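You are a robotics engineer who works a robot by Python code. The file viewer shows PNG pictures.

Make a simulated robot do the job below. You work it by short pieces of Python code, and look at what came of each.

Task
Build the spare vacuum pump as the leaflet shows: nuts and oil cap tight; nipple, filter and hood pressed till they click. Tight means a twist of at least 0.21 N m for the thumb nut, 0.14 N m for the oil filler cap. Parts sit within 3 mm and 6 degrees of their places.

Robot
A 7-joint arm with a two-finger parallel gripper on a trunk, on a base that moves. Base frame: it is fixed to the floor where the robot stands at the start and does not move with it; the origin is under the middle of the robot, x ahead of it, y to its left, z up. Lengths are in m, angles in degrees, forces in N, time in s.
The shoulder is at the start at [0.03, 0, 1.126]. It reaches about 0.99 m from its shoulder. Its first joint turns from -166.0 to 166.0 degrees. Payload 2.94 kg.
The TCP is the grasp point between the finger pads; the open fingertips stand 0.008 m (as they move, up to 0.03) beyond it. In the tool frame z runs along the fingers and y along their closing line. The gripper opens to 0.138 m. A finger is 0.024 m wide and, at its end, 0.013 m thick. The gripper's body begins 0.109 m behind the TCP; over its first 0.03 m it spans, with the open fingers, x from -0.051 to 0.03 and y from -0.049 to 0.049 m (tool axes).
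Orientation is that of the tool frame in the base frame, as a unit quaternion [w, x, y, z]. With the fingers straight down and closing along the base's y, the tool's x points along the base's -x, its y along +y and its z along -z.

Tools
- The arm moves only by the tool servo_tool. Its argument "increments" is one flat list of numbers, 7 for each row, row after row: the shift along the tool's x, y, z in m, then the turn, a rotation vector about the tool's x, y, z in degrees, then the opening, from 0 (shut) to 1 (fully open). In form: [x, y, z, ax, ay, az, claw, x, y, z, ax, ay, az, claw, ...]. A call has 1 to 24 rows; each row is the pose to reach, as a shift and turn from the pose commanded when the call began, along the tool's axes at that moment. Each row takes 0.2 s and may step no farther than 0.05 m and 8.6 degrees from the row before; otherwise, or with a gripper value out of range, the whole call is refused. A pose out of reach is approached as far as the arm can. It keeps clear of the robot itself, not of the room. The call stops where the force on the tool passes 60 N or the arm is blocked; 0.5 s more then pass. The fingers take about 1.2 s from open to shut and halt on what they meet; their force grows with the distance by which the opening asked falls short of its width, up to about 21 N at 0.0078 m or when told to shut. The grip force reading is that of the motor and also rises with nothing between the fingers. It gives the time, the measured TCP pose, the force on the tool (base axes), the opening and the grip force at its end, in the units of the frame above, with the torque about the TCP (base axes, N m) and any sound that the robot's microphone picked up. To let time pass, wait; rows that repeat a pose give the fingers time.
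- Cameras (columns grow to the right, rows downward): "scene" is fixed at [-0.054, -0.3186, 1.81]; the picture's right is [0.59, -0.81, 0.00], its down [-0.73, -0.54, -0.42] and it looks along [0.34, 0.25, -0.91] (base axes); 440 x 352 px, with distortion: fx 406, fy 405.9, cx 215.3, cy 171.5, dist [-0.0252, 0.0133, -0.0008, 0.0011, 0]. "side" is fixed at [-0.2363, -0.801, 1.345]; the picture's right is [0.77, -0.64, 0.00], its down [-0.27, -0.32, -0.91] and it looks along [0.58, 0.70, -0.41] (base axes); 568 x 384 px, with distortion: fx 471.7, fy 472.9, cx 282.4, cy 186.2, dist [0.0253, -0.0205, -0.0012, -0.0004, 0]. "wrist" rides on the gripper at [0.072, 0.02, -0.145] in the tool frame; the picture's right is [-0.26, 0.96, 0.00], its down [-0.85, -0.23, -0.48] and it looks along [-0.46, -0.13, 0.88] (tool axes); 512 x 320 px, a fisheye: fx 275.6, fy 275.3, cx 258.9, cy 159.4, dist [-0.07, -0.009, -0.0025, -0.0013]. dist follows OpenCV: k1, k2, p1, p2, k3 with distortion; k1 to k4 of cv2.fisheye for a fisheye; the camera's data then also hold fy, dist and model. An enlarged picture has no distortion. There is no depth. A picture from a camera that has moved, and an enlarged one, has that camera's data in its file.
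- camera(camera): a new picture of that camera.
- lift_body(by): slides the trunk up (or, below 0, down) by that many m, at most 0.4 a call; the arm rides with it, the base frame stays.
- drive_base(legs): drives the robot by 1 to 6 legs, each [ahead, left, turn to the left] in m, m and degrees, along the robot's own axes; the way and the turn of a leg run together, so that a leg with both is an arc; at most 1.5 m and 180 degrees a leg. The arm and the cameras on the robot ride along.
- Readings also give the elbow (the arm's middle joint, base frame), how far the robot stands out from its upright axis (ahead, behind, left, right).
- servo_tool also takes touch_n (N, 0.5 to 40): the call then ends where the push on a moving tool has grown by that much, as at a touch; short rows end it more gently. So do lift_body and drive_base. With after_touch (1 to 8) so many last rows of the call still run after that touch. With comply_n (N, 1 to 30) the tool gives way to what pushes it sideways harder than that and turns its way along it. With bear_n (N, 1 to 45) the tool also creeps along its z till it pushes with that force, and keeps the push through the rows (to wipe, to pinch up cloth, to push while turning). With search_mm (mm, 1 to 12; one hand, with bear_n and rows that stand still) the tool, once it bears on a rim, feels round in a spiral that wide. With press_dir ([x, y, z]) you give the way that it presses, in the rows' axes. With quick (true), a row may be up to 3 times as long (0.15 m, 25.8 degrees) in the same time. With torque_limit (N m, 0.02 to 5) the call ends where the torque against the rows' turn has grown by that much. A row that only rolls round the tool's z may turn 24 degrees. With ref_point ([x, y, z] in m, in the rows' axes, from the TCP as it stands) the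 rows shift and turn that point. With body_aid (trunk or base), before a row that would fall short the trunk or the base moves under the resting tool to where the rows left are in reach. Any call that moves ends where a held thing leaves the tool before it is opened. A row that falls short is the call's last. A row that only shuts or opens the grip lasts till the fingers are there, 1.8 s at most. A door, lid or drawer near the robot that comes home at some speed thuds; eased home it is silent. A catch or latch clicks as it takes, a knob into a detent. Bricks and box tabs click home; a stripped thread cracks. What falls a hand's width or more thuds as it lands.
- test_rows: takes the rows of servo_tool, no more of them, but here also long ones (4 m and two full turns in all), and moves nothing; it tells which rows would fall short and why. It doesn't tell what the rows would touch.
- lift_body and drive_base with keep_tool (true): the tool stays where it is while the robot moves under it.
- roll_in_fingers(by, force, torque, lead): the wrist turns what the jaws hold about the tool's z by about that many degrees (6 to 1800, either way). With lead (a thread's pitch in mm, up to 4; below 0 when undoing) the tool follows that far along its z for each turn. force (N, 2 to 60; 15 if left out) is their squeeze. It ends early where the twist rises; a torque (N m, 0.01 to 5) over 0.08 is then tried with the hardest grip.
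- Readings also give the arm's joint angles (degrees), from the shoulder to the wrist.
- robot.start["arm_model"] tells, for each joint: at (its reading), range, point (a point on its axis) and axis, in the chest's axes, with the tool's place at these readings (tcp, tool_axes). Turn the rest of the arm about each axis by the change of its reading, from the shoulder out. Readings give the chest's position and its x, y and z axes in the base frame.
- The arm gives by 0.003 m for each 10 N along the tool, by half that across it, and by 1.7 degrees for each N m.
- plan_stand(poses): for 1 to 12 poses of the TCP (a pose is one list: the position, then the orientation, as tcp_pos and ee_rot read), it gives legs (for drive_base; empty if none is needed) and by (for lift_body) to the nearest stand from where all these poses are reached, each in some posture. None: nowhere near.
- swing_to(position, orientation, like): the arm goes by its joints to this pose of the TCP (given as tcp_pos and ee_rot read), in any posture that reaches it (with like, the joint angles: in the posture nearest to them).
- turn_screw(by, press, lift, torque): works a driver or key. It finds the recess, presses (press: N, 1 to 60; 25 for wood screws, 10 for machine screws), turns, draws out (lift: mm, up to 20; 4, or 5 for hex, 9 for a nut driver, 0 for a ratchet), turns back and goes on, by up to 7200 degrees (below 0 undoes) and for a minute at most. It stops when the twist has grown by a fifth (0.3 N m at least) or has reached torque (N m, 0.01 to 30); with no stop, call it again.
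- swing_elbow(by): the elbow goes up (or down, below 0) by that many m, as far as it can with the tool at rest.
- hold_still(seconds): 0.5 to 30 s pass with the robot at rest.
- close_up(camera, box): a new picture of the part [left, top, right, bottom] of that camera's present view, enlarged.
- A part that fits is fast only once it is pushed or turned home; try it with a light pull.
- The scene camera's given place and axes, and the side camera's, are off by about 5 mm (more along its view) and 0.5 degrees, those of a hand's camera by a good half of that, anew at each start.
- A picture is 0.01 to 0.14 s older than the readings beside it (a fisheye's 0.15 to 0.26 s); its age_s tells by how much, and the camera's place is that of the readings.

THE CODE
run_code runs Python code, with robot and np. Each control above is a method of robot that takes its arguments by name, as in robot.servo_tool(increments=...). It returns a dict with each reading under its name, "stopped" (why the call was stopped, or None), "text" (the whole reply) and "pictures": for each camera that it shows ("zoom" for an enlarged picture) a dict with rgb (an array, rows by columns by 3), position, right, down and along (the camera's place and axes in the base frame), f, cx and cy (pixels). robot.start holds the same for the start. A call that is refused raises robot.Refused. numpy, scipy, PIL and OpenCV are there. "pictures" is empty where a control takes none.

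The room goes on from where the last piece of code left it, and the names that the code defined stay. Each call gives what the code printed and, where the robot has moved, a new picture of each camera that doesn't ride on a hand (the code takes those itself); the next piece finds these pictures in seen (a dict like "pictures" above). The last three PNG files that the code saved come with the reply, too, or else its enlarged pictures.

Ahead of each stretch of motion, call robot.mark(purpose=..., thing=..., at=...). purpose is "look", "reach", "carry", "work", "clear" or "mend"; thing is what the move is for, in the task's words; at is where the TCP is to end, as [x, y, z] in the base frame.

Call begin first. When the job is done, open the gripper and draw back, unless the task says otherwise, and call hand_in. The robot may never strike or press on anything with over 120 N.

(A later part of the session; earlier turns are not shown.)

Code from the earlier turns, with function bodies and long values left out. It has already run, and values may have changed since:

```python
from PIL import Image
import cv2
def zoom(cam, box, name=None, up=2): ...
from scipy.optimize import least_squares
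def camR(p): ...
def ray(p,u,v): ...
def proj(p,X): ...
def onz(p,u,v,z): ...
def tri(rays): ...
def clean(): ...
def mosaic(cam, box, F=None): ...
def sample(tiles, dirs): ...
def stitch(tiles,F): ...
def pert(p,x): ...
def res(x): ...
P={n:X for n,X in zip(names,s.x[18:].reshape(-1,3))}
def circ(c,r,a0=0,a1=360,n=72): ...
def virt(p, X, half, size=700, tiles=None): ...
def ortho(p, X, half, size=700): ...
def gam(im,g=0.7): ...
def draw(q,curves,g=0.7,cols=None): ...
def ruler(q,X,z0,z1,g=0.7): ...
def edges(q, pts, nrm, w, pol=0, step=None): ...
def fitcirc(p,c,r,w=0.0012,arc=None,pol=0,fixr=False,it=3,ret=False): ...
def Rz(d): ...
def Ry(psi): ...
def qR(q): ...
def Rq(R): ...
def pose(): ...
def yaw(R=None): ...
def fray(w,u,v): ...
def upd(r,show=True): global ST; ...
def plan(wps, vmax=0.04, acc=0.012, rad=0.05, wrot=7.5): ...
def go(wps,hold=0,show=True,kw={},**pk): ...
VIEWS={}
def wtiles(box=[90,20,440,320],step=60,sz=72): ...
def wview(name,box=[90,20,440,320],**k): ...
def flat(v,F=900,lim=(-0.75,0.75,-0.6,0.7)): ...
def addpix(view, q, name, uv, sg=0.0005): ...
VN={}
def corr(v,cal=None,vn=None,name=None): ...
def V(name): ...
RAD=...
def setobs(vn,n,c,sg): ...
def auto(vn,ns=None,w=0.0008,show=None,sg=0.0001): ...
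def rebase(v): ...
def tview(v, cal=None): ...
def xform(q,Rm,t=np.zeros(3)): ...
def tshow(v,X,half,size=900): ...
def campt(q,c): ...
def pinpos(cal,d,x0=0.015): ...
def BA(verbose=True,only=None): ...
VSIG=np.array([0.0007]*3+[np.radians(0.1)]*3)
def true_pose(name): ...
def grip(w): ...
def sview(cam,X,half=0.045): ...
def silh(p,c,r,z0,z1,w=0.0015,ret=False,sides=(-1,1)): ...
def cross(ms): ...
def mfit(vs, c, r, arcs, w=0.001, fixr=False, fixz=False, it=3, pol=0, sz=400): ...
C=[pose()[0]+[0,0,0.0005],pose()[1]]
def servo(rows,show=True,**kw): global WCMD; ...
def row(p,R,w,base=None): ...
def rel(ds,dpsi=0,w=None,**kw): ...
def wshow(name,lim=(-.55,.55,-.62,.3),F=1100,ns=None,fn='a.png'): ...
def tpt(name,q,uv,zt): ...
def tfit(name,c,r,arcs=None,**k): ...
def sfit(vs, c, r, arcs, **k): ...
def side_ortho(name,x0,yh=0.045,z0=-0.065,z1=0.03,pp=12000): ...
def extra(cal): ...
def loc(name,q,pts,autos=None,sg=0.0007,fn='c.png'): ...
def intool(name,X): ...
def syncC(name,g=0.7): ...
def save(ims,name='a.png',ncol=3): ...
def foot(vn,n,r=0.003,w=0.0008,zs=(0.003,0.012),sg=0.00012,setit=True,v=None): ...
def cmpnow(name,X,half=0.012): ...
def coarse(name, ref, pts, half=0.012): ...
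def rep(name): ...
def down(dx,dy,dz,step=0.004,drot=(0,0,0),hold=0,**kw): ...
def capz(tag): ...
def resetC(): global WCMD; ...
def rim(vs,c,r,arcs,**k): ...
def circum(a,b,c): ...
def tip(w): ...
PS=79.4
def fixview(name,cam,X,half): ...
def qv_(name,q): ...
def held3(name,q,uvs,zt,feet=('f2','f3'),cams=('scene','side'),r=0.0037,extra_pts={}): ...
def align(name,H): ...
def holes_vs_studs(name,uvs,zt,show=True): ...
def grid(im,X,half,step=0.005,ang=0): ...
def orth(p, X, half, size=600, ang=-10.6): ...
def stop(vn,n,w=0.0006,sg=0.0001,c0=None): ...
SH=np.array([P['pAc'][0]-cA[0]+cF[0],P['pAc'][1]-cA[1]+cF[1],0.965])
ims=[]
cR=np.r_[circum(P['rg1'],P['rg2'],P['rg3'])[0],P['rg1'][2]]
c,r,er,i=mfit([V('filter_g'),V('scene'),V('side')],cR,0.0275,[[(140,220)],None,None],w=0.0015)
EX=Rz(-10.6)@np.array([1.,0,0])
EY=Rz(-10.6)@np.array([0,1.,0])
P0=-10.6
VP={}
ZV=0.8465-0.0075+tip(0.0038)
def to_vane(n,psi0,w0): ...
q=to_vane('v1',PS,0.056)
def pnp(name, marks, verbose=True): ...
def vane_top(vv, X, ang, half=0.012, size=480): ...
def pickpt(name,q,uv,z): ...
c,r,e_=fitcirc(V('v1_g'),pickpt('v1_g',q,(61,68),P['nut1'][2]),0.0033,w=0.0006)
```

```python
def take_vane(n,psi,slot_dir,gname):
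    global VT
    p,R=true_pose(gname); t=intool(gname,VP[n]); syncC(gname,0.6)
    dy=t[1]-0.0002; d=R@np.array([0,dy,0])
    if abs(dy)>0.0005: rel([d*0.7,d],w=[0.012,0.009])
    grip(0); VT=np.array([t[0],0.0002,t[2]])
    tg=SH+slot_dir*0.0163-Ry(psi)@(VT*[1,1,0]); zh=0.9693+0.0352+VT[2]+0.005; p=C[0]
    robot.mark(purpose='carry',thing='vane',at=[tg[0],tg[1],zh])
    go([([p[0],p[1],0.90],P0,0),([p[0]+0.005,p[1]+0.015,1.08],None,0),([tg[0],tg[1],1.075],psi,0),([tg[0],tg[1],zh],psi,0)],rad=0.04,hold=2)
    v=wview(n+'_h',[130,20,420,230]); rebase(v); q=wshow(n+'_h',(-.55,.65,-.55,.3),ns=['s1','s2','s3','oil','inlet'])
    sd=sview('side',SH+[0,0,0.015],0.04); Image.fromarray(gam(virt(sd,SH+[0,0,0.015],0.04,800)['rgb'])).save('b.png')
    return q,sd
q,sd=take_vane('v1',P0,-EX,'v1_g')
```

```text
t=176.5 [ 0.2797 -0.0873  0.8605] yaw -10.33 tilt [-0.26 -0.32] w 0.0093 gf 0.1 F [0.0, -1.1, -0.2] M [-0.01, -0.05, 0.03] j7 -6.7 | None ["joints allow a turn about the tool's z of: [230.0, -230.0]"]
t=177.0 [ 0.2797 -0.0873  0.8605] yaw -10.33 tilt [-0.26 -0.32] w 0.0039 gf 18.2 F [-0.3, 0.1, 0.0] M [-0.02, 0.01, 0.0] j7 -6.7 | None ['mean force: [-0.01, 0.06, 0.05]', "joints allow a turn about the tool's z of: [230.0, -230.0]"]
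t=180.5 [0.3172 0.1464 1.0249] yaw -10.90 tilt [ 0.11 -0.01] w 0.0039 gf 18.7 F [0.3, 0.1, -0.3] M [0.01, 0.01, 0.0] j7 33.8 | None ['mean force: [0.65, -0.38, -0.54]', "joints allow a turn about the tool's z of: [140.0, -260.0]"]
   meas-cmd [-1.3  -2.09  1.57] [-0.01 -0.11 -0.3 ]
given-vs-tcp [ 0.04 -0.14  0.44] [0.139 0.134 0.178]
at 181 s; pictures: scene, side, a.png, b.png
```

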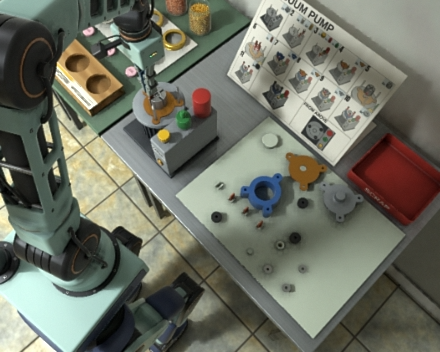

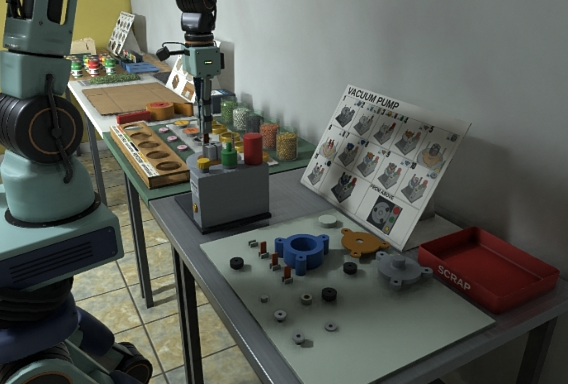

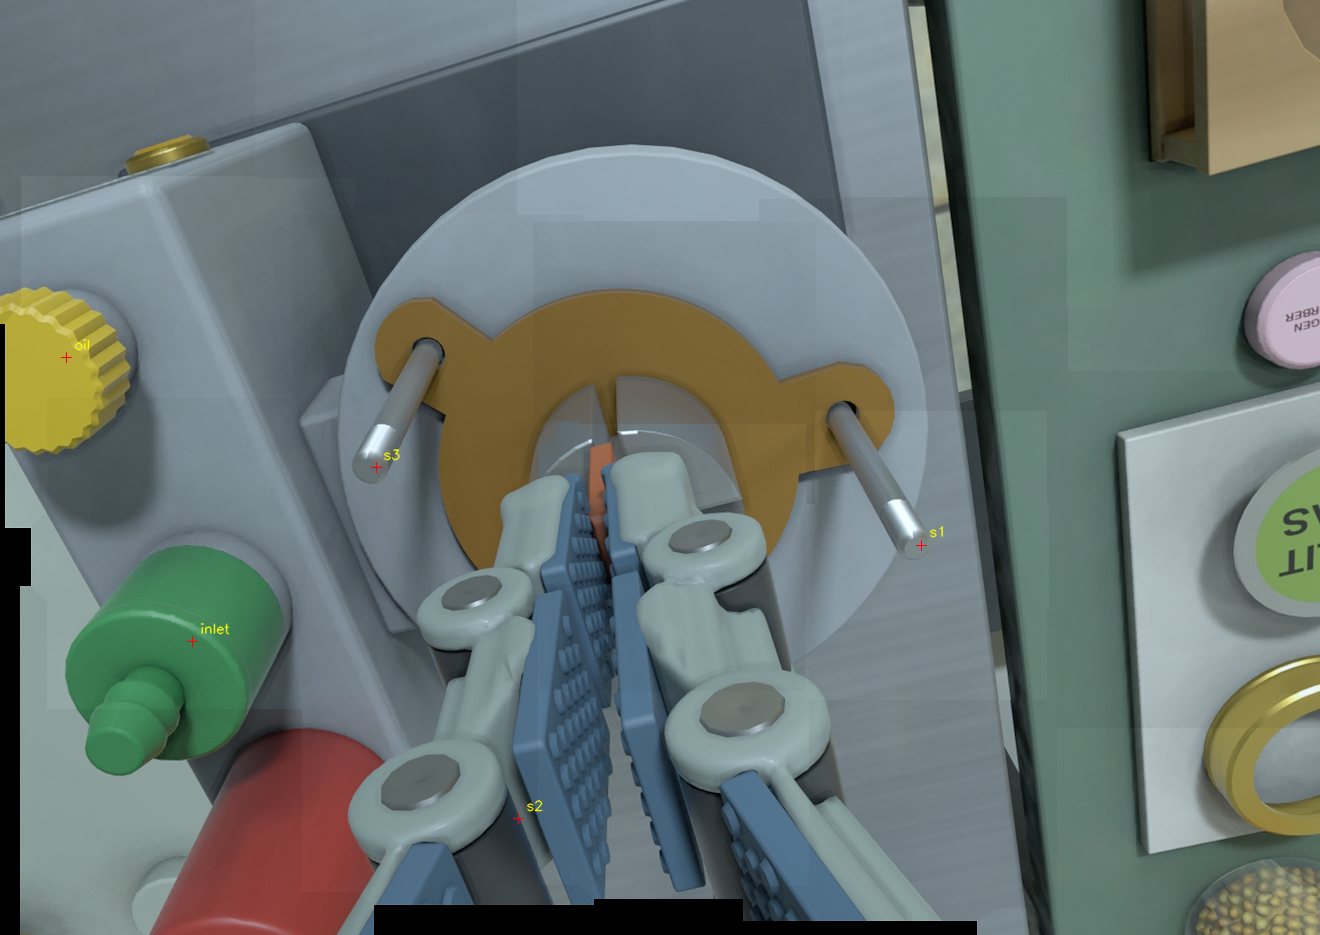

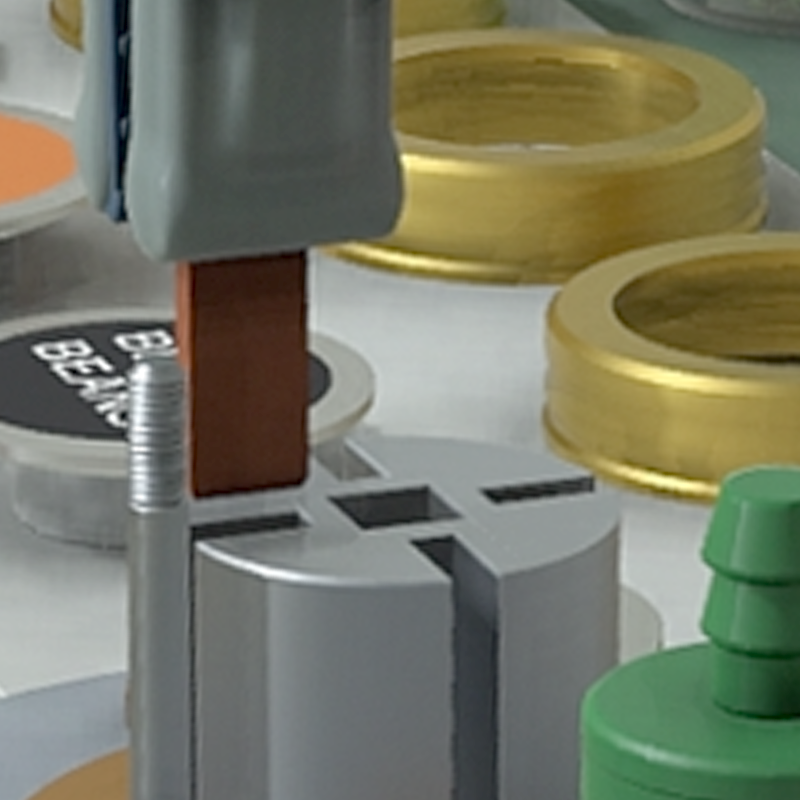

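```python
def locs(name,q,uvs,show=True):
    marks=[]; ims=[]
    for n,uv in uvs.items():
        c0=pickpt(name,q,uv,P[n][2]) if uv else P[n]; vv=V(name)
        cand=[fitcirc(vv,c0+np.array(d)*0.0005,0.002,w=0.0006,ret=True) for d in ([0,0,0],[1,0,0],[-1,0,0],[0,1,0],[0,-1,0])]
        c,r,e,qq=min(cand,key=lambda t:t[2]+abs(t[1]-0.002)*400); ok=abs(r-0.002)<0.00015 and e<0.06
        marks.append((P[n],c,0.00008 if ok else 0.0005))
        im=cv2.resize(draw(qq,[circ(c,r,n=19)],cols=[(0,255,0) if ok else (255,0,0)]),(240,240),interpolation=cv2.INTER_AREA); ims.append(im)
    pnp(name,marks); return ims
def fitwire(qs,fn,x0,sig,ws=(0.0012,0.0007,0.0004),n=9):
    x=np.array(x0,float); x00=x.copy(); sig=np.array(sig,float)
    for w in ws:
        data=[]
        for k,(q_,segs) in enumerate(zip(qs,fn(x))):
            for j,(A,B) in enumerate(segs):
                A,B=np.array(A),np.array(B); pts=A+(B-A)*np.linspace(0,1,n)[:,None]
                N=np.cross(B-A,(A+B)/2-q_['position']); N/=np.linalg.norm(N)
                t,st=edges(q_,pts,np.tile(N,(n,1)),w); data.append((k,j,pts+t[:,None]*N,np.clip(st/0.08,0.1,1)))
        def f(x):
            S=fn(x); r=[(x-x00)/sig]
            for k,j,E,wt in data:
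                A,B=map(np.array,S[k][j]); N=np.cross(B-A,(A+B)/2-qs[k]['position']); N/=np.linalg.norm(N); r.append(wt*((E-A)@N)/0.00012)
            return np.concatenate(r)
        s=least_squares(f,x,x_scale=sig,loss='soft_l1'); x=s.x
    ims=[draw(q_,[np.vstack([np.linspace(A,B,12) for A,B in segs]),np.vstack([d[2][::2] for d in data if d[0]==k])]) for k,(q_,segs) in enumerate(zip(qs,fn(x)))]
    return x,ims
ZR=0.9693
def rotor_segs(x,sel):
    c=np.array([x[0],x[1],x[3]]); Rr=Rz(P0+x[2]); out=[]
    for (k,part) in sel:   # slot k (0:+x',1:+y',2:-x',3:-y'); part: L,R sides, E end, H hole side
        Rk=Rr@Rz(90*k); f=lambda a,b_:c+Rk@np.array([a,b_,0])/1000
        out.append({'L':(f(11,2.5),f(21,2.5)),'R':(f(11,-2.5),f(21,-2.5)),'E':(f(9.6,-1.8),f(9.6,1.8)),'H':(f(5.5,-4),f(5.5,4)),
                    'Lo':(f(19,2.5),f(22,2.5)),'Ro':(f(19,-2.5),f(22,-2.5)),
                    'Lv':(f(22.36,2.5)-[0,0,.003],f(22.36,2.5)-[0,0,.033]),'Rv':(f(22.36,-2.5)-[0,0,.003],f(22.36,-2.5)-[0,0,.033])}[part])
    return out
def vane_segs(x,ang,sel):
    # x: bottom centre xyz, lean along u, lean along t (deg); u along azimuth ang
    U=Rz(ang)@[1.,0,0]; T_=Rz(ang)@[0,1.,0]; up=np.array([0,0,1.])+U*np.radians(x[3])+T_*np.radians(x[4])
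    f=lambda u,t,h:np.array(x[:3])+(U*u+T_*t+up*h-np.array([0,0,1.])*(u*np.radians(x[3])))/1000
    return [(f(*a),f(*b)) for a,b in sel]
ims=locs('v1_h',q,{'s3':(370,469),'s1':(913,547)}); p,R=rep('v1_h')
sd=dict(V('side'),tiles=sd['tiles']); sc=sview('scene',SH+[0,0,0.005],0.03)
qs=[virt(vv,[SH[0],SH[1],ZR-0.005],0.032,640) for vv in (V('v1_h'),sd,sc)]
sel=[[(2,'Lv'),(2,'Rv')],[(0,'L'),(0,'R'),(2,'L'),(2,'R'),(2,'E'),(0,'E'),(3,'L'),(3,'R'),(3,'Lv'),(3,'Rv'),(0,'H'),(1,'H'),(2,'H'),(3,'H')],[(3,'L'),(3,'R'),(3,'E'),(0,'L'),(0,'R')]]
ROT,i1=fitwire(qs,lambda x:[rotor_segs(x,s) for s in sel],[SH[0],SH[1],0,ZR],[.001,.001,2,.0005]); print('rotor',ROT,SH)
vb=p+R@(VT+[0,0,0.0352]); print(vb)
qv=[virt(vv,vb+[0,0,0.01],0.02,640) for vv in (V('v1_h'),sd)]
selv=[[((-6.1,-1.9,2),(-6.1,-1.9,20)),((-6.1,1.9,2),(-6.1,1.9,6)),((-6.1,-1.5,1.5),(-6.1,1.5,1.5))],[((6.1,-1.9,3),(6.1,-1.9,22)),((-6.1,-1.9,3),(-6.1,-1.9,22)),((-6.1,1.9,16),(-6.1,1.9,22)),((-4,-1.2,0),(4,-1.2,0))]]
xv,i2=fitwire(qv,lambda x:[vane_segs(x,P0,s) for s in selv],list(vb)+[0,0],[.001,.001,.001,1,0.4]); print('vane',xv)
save(i1+i2,'a.png',3)
```

```text
pnp v1_h [ 0.01  1.08 -0.28] [ 0.01 -0.    0.  ] res [[0.34, -0.07], [0.0, -0.0]]
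true [0.3172 0.1475 1.0246] yaw -10.89 tilt [ 0.11 -0.  ] true-C [-0.83 -0.28  0.74] [ 0.   -0.08 -0.21]
rotor [0.3349 0.1453 0.1347 0.9687] [0.3355 0.1455 0.965 ]
[0.3183 0.1475 0.9756]
vane [ 0.3182  0.1479  0.9737  0.7463 -1.2365]
at 181 s; pictures: a.png
```

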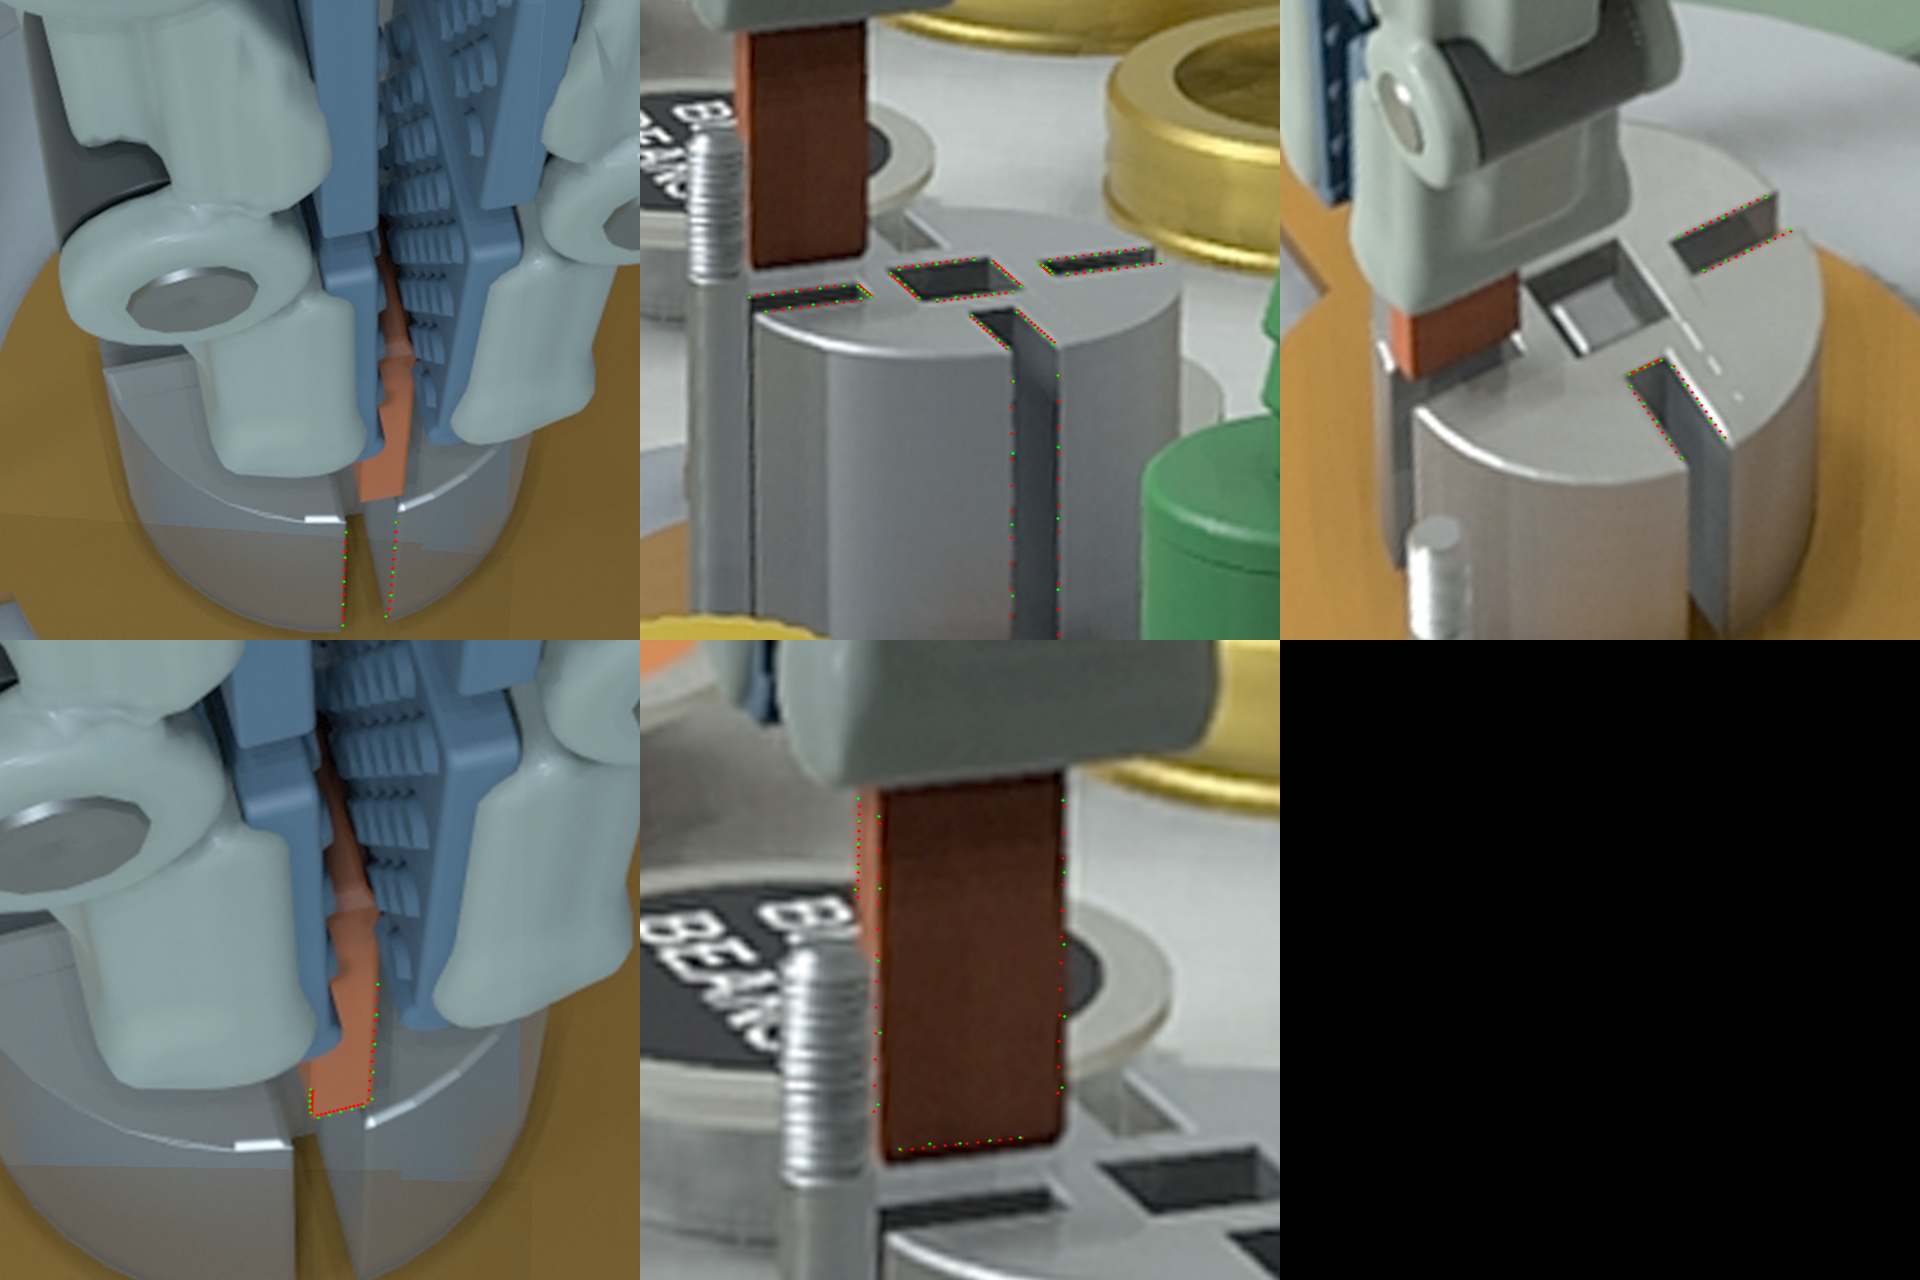

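```python
d=EX*0.0003+EY*0.0007
r=down(d[0],d[1],-0.0285,step=0.004,touch_n=3)
sd=sview('side',SH+[0,0,0.005],0.03); Image.fromarray(gam(virt(sd,SH+[0,0,0.005],0.035,700)['rgb'])).save('b.png')
```

```text
t=182.6 [0.3185 0.1493 0.9952] yaw -10.90 tilt [ 0.11 -0.01] w 0.0039 gf 18.8 F [-0.3, 0.9, 0.1] M [-0.02, -0.03, -0.03] j7 34.5 | None ["joints allow a turn about the tool's z of: [150.0, -260.0]"]
   meas-cmd [ 0.03  0.91 -0.18] [-0.01 -0.08 -0.21]
at 183 s; pictures: scene, side, b.png
```

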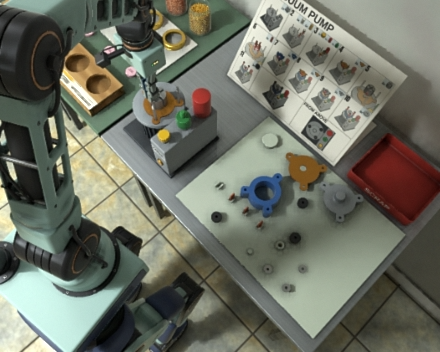

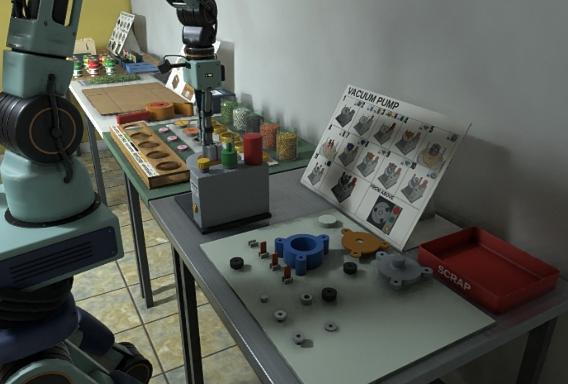

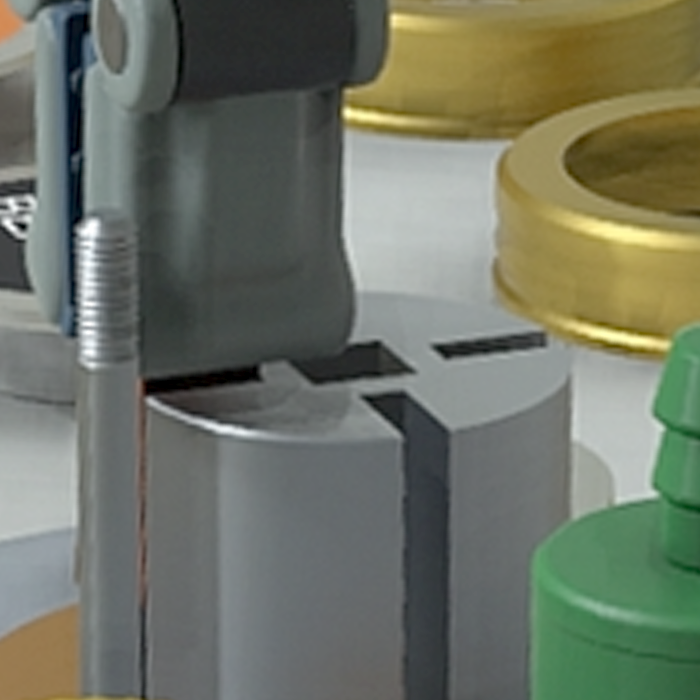

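```python
def release_vane(n,dz=-0.0015):
    robot.mark(purpose='clear',thing='vane',at=list(C[0]+[0,0,0.06]))
    if dz: rel([[0,0,dz]])
    rel([[0,0,0]]*3,w=0.016)
    v=wview(n+'_r',[200,110,320,210]); rebase(v)
    sd=sview('side',SH+[0,0,0.005],0.03); sc=sview('scene',SH+[0,0,0.005],0.03)
    save([gam(virt(vv,[SH[0],SH[1],ZR-0.005],0.032,640)['rgb']) for vv in (V(n+'_r'),sd,sc)],'a.png')
release_vane('v1')
```

```text
t=183.1 [0.3204 0.1468 0.9939] yaw -10.90 tilt [0. 0.] w 0.0039 gf 19.1 F [-0.9, -0.1, 0.1] M [0.02, 0.09, 0.01] j7 34.3 | None ["joints allow a turn about the tool's z of: [150.0, -260.0]"]
t=184.1 [0.3205 0.1466 0.9939] yaw -10.90 tilt [0. 0.] w 0.0159 gf 0.1 F [-0.5, 0.0, -0.5] M [-0.02, -0.01, 0.03] j7 34.4 | None ['mean force: [-0.32, -0.11, 0.1]', "joints allow a turn about the tool's z of: [150.0, -260.0]"]
given-vs-tcp [-0.95  0.19  0.5 ] [0.196 0.205 0.218]
at 184 s; pictures: scene, side, a.png
```

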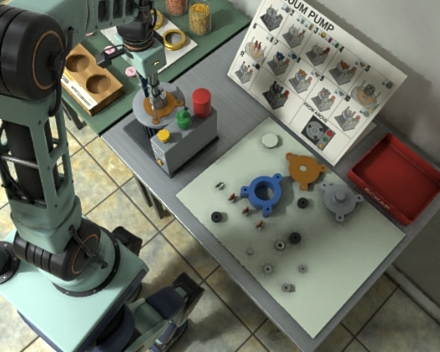

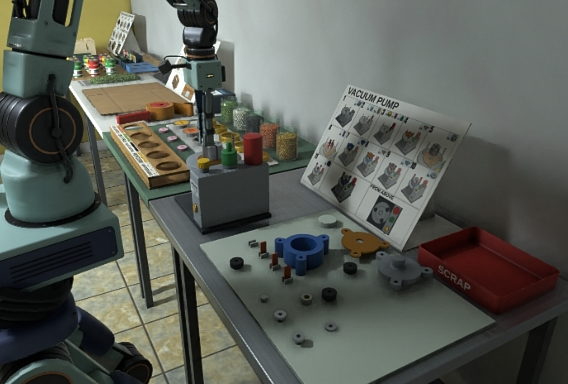

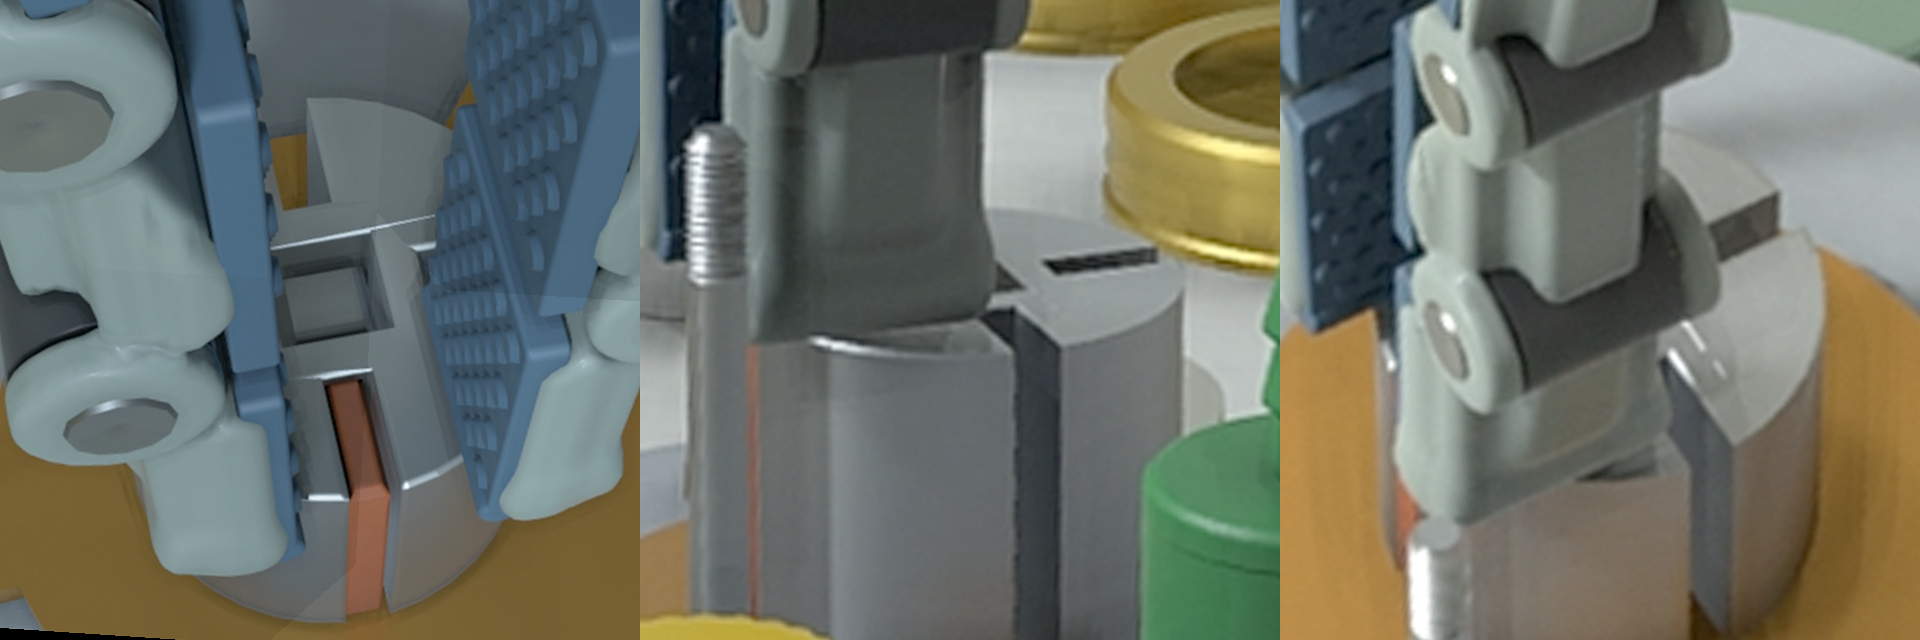

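```python
SH[:2]=ROT[:2]; ZR=0.9688
q=to_vane('v2',P0,0.016)
```

```text
t=187.8 [ 0.271  -0.1363  0.861 ] yaw -10.90 tilt [0. 0.] w 0.0159 gf 0.1 F [-0.7, 0.1, -0.4] M [0.04, -0.03, -0.01] j7 -16.6 | None ['mean force: [0.07, 0.12, -0.3]', "joints allow a turn about the tool's z of: [240.0, -220.0]"]
   meas-cmd [0.95 0.06 0.55] [ 0.   0.  -0.3]
given-vs-tcp [ 0.65 -0.51 -0.2 ] [0.11  0.157 0.285]
at 188 s; pictures: scene, side, a.png
```

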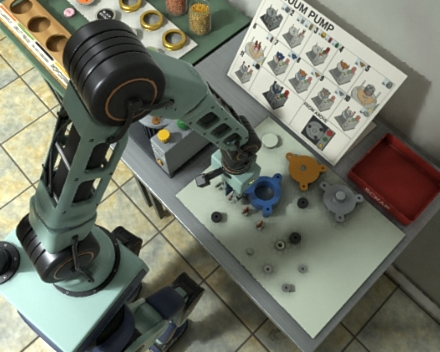

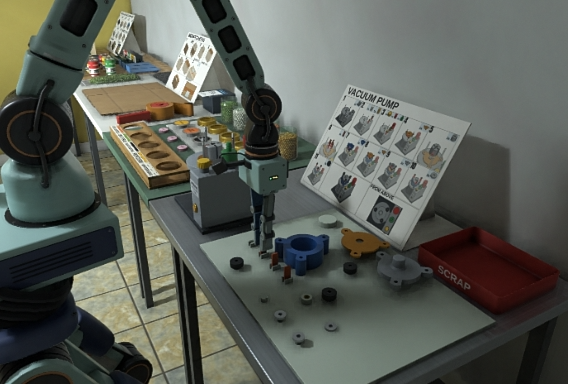

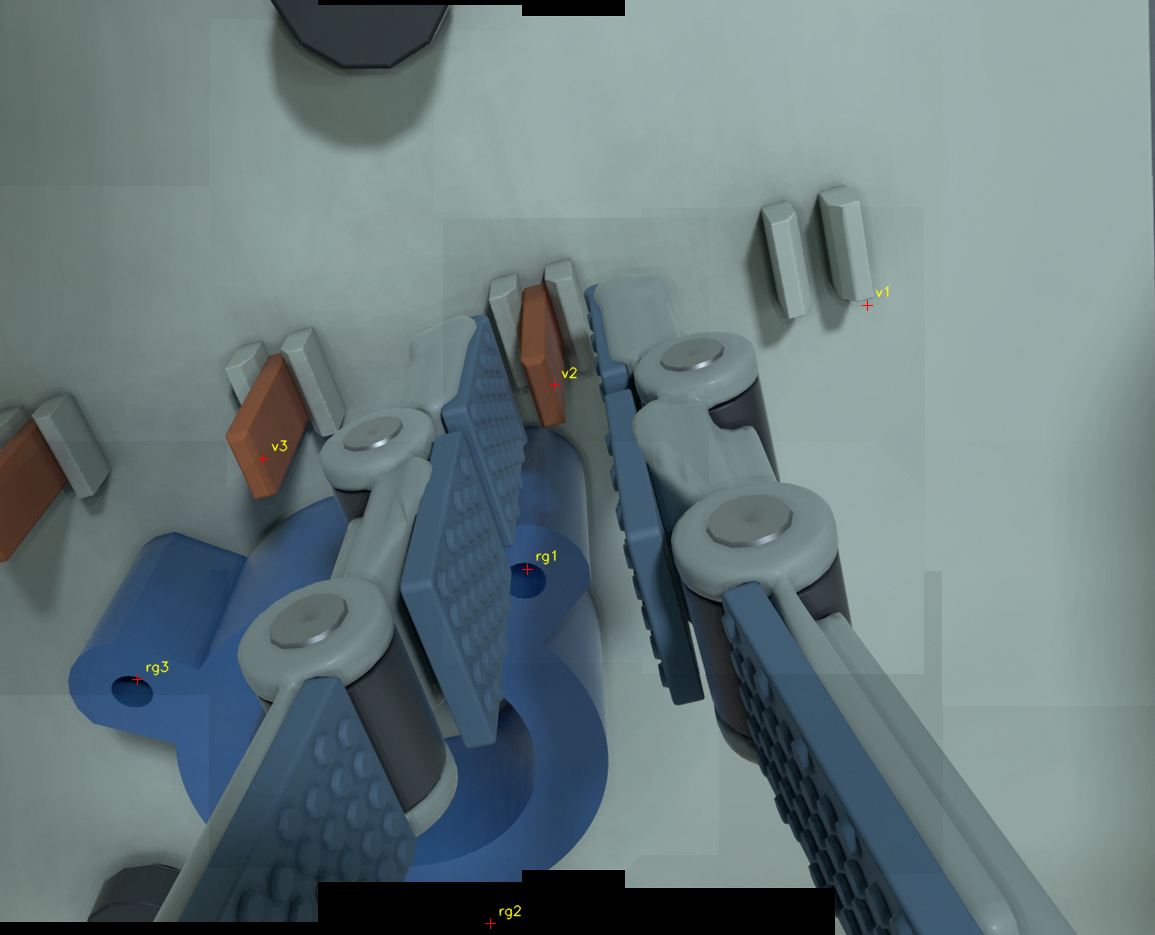

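```python
def hole(name,n,uv,sg=0.0001):
    c,r,e_=fitcirc(V(name),pickpt(name,q,uv,P[n][2]),RAD[n],w=0.0007); print(n,round(2000*r,2),round(e_,2)); return (P[n],c,sg)
pnp('v2_g',[hole('v2_g','rg3',(132,691)),hole('v2_g','rg1',(526,580),0.0002),(VP['v2'],pickpt('v2_g',q,(543,393),0.8465),0.00025),(VP['v3'],pickpt('v2_g',q,(251,467),0.8465),0.0003)])
rep('v2_g'); print(1000*intool('v2_g',VP['v2']))
q,sd=take_vane('v2',P0,EX,'v2_g')
```

```text
rg3 7.52 0.02
rg1 7.57 0.01
pnp v2_g [-0.72  1.04 -1.82] [ 0.05  0.01 -0.05] res [[0.01, -0.04], [-0.08, -0.03], [0.2, 0.15], [-0.09, -0.05]]
true [ 0.2703 -0.1353  0.8592] yaw -10.95 tilt [-0.01  0.05] true-C [-0.1   1.08 -1.46] [ 0.05  0.01 -0.26]
[ 0.0153 -1.1348 12.6766]
t=189.2 [ 0.2718 -0.1394  0.861 ] yaw -10.90 tilt [0. 0.] w 0.008 gf 0.0 F [0.4, 0.5, 0.6] M [-0.03, -0.02, -0.03] j7 -16.9 | None ["joints allow a turn about the tool's z of: [240.0, -220.0]"]
t=189.8 [ 0.2717 -0.1391  0.8609] yaw -10.90 tilt [0. 0.] w 0.004 gf 18.8 F [0.0, 0.6, 0.5] M [-0.02, 0.02, -0.01] j7 -16.8 | None ['mean force: [-0.1, -0.33, -0.17]', "joints allow a turn about the tool's z of: [240.0, -220.0]"]
t=193.9 [0.3509 0.1404 1.0242] yaw -10.33 tilt [0. 0.] w 0.004 gf 18.7 F [-0.6, -0.3, 0.0] M [-0.02, 0.01, -0.03] j7 31.3 | None ['mean force: [-0.11, 0.36, -0.31]', "joints allow a turn about the tool's z of: [150.0, -250.0]"]
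   meas-cmd [-0.01 -1.7   2.02] [ 0.   -0.    0.27]
given-vs-tcp [-0.42  0.76 -0.7 ] [0.042 0.09  0.061]
at 194 s; pictures: scene, side, a.png, b.png
```

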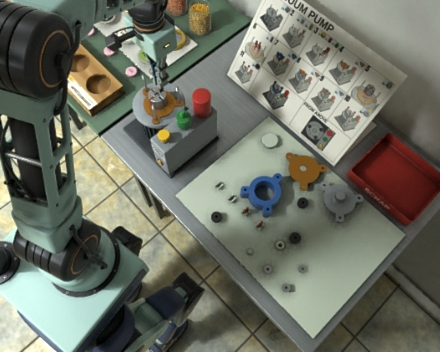

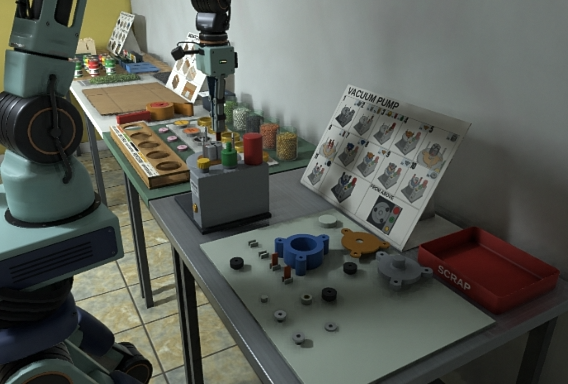

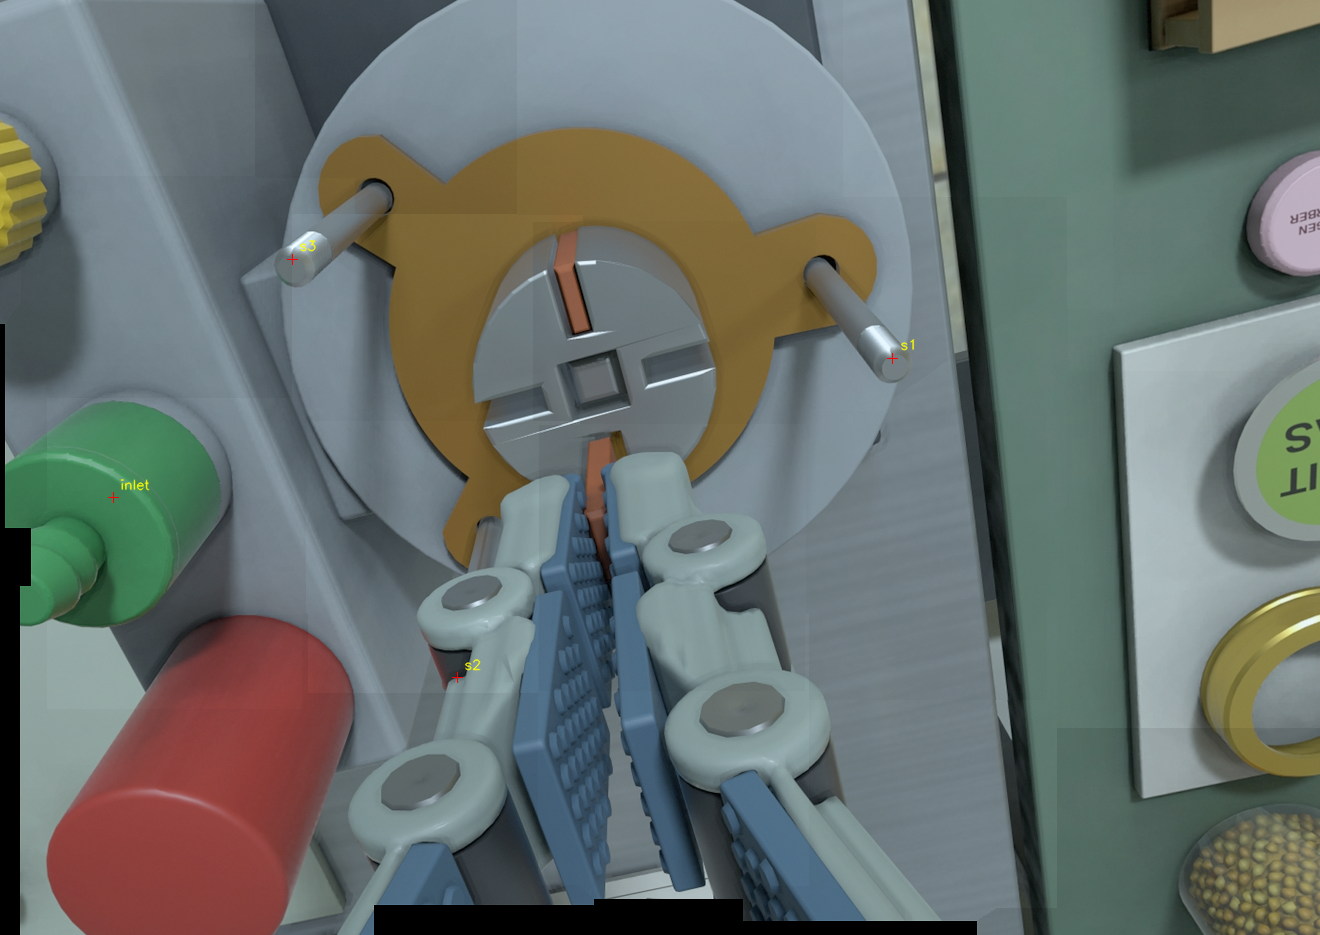

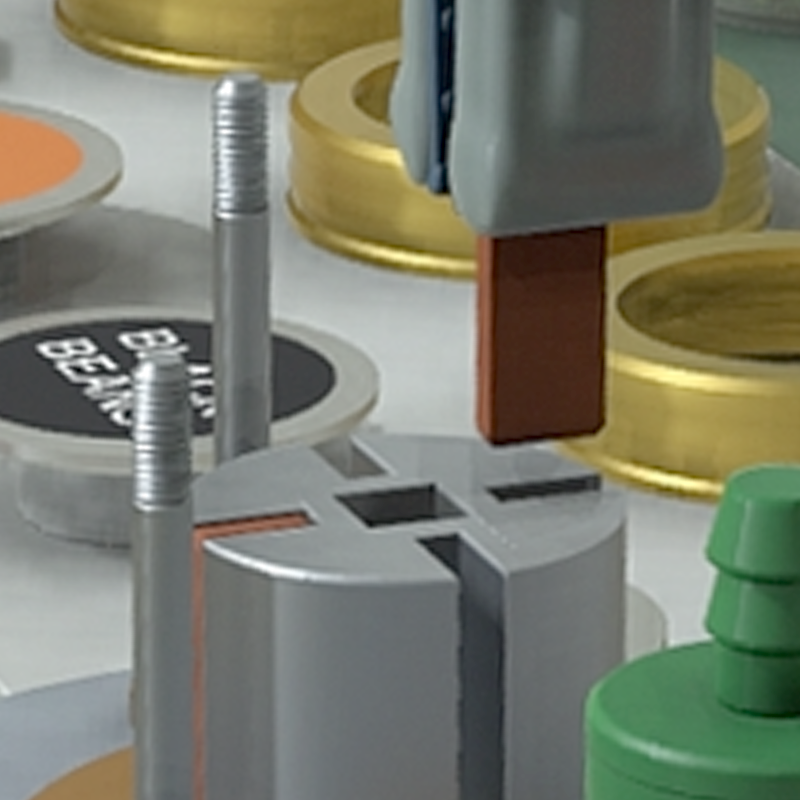

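```python
ims=locs('v2_h',q,{'s3':(296,271),'s1':(893,367)}); p,R=rep('v2_h')
sd=dict(V('side'),tiles=sd['tiles']); sc=sview('scene',SH+[0,0,0.005],0.03)
qs=[virt(vv,[SH[0],SH[1],ZR-0.005],0.032,640) for vv in (V('v2_h'),sd,sc)]
sel=[[(2,'L'),(2,'R'),(1,'L'),(1,'R'),(3,'L'),(3,'R'),(1,'E'),(3,'E'),(1,'H'),(3,'H'),(2,'H')],[(0,'L'),(0,'R'),(0,'E'),(3,'L'),(3,'R'),(3,'Lv'),(3,'Rv'),(0,'H'),(1,'H'),(2,'H'),(3,'H')],[(3,'L'),(3,'R'),(3,'E')]]
ROT,i1=fitwire(qs,lambda x:[rotor_segs(x,s) for s in sel],ROT,[.001,.001,2,.0005]); print('rotor',ROT,SH)
vb=p+R@(VT+[0,0,0.0360]); print(vb)
qv=[virt(vv,vb+[0,0,0.01],0.02,640) for vv in (V('v2_h'),sd,sc)]
selv=[[((-6.1,-1.9,2),(-6.1,-1.9,20)),((-6.1,1.9,2),(-6.1,1.9,6)),((-6.1,-1.5,1.5),(-6.1,1.5,1.5))],[((6.1,-1.9,3),(6.1,-1.9,22)),((-6.1,-1.9,3),(-6.1,-1.9,22)),((-6.1,1.9,3),(-6.1,1.9,22)),((-4,-1.2,0),(4,-1.2,0))],[((-6.1,1.9,2),(-6.1,1.9,12)),((6.1,-1.9,2),(6.1,-1.9,6))]]
xv,i2=fitwire(qv,lambda x:[vane_segs(x,P0,s) for s in selv],list(vb)+[0,0],[.001,.001,.001,1,0.4]); print('vane',xv)
save(i1+i2,'a.png',3)
def vane_off(xv,k):
    Rk=Rz(P0+ROT[2]+90*k); tg=np.r_[ROT[:2],0]+Rk@[0.0163,0,0]; d=(tg-np.r_[xv[:2],0]); print('offset x\',y\' mm',np.round([1000*d@EX,1000*d@EY],2),'height',round(1000*(xv[2]-ROT[3]),1)); return d
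d=vane_off(xv,0)
```

```text
pnp v2_h [-1.09  0.29 -1.36] [ 0.01 -0.01 -0.08] res [[0.02, -0.03], [-0.02, 0.02]]
true [0.3498 0.1407 1.0228] yaw -10.40 tilt [0.01 0.01] true-C [-1.1  -0.81 -0.04] [ 0.01 -0.01  0.11]
rotor [0.3352 0.1453 0.0027 0.9687] [0.3349 0.1453 0.965 ]
[0.3498 0.1409 0.9742]
vane [ 0.3489  0.1416  0.9746  0.433  -1.3837]
offset x',y' mm [2.13 1.16] height 5.9
at 194 s; pictures: a.png
```

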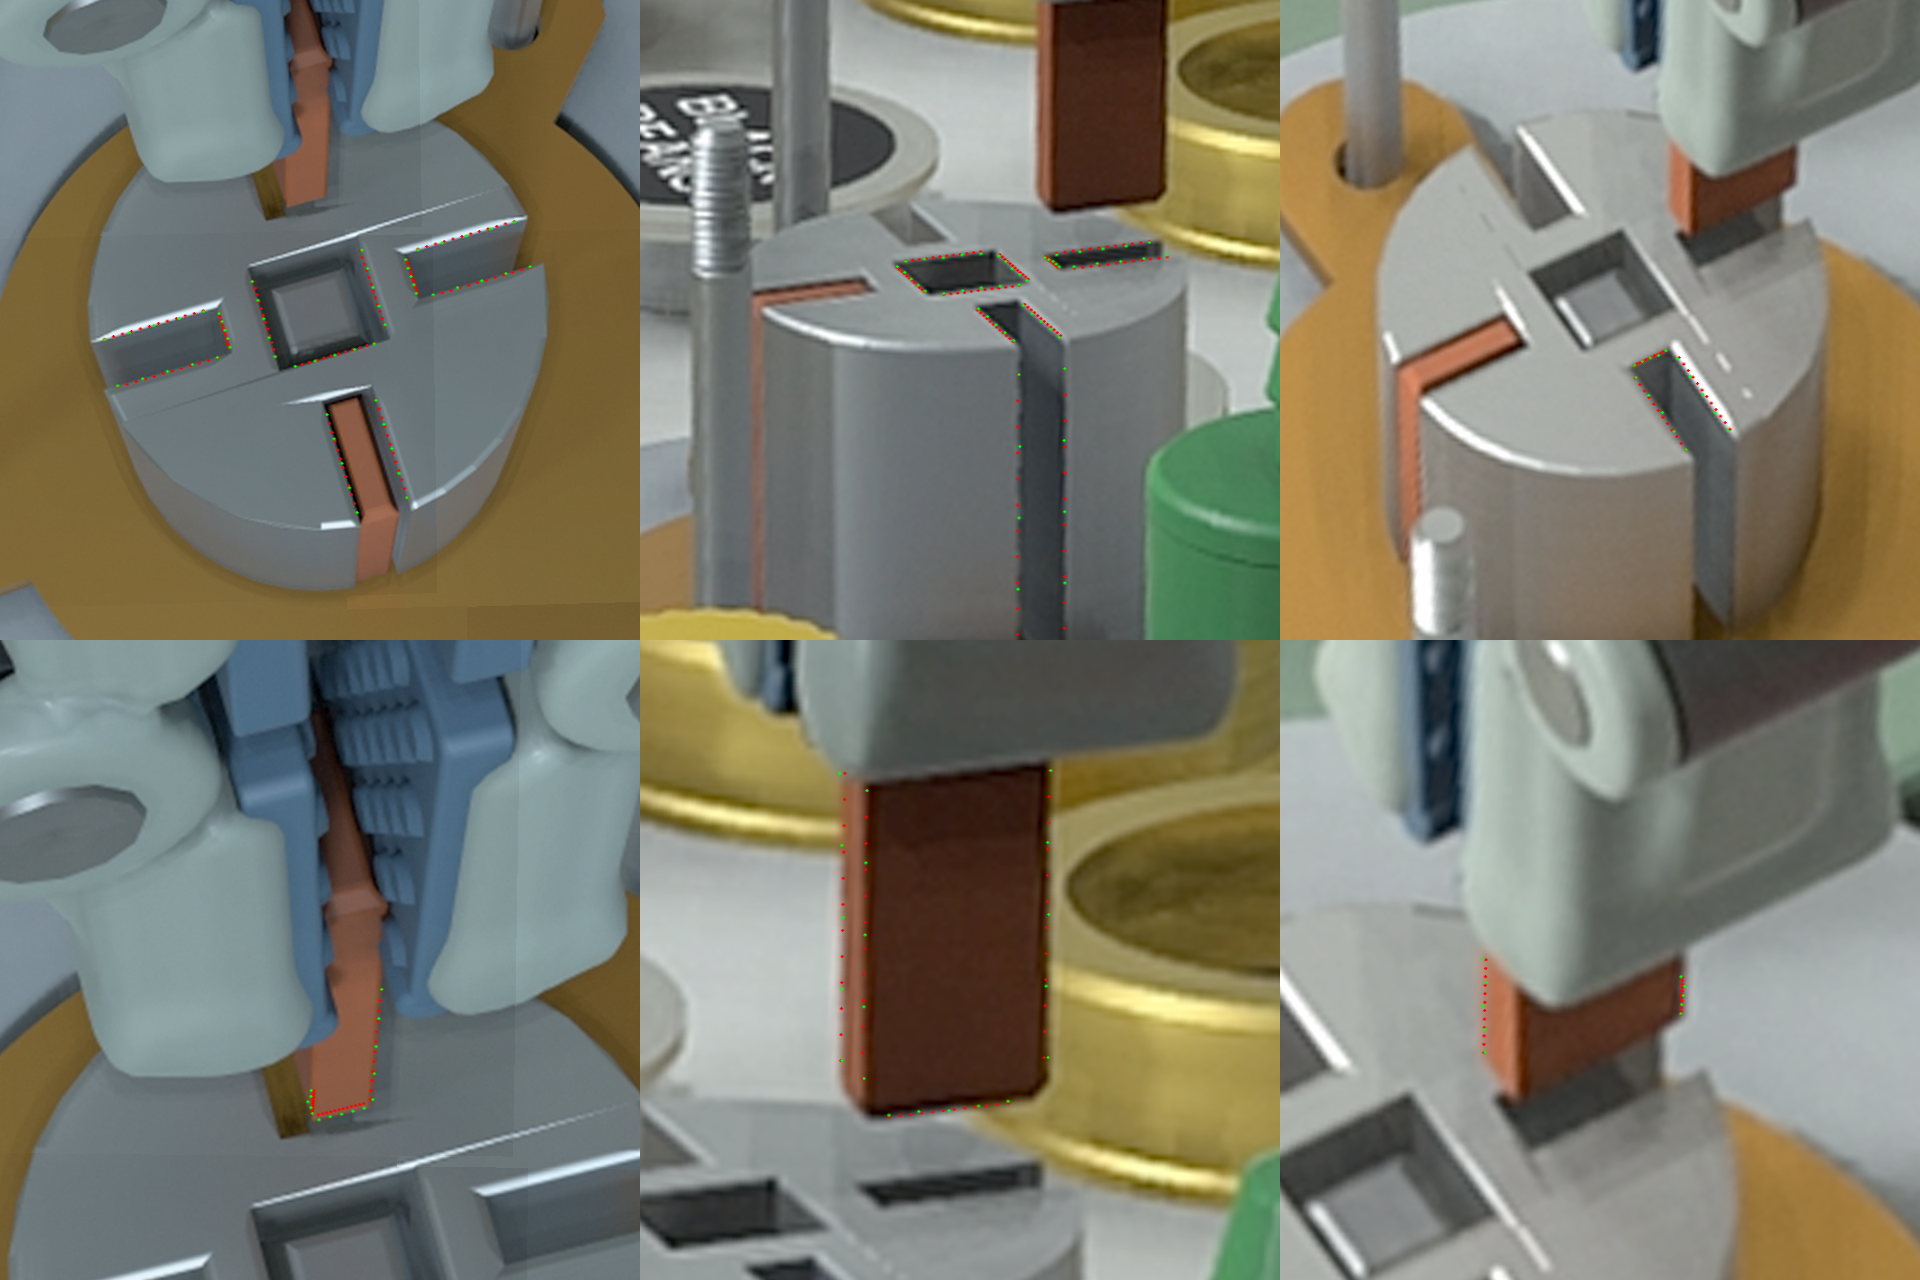

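```python
def insert_vane(n,dxp,dyp,dz):
    d=EX*dxp+EY*dyp; zs=[0.001,0.0025]+list(np.linspace(0.006,dz,7))
    r=rel([d+[0,0,-z] for z in zs],touch_n=3)
    if not r['stopped'] and abs(r['wrist_force'][2])<2: release_vane(n,0)
    else:
        sd=sview('side',SH+[0,0,0.005],0.03); Image.fromarray(gam(virt(sd,SH+[0,0,0.005],0.035,700)['rgb'])).save('b.png')
insert_vane('v2',0.0019,0.0012,0.0294)
```

```text
t=196.0 [0.3527 0.1415 0.9938] yaw -10.33 tilt [0. 0.] w 0.004 gf 19.0 F [0.2, -0.1, 0.4] M [0.01, 0.02, 0.02] j7 31.9 | None ["joints allow a turn about the tool's z of: [150.0, -250.0]"]
   meas-cmd [-0.29 -0.84  0.32] [ 0.   -0.    0.19]
t=197.0 [0.3526 0.1417 0.9938] yaw -10.33 tilt [0. 0.] w 0.016 gf 0.1 F [-0.3, -0.4, 0.5] M [-0.01, 0.04, -0.03] j7 31.9 | None ['mean force: [-0.18, 0.0, -0.26]', "joints allow a turn about the tool's z of: [150.0, -250.0]"]
given-vs-tcp [ 0.58 -0.04  1.3 ] [0.197 0.161 0.183]
at 197 s; pictures: scene, side, a.png
```

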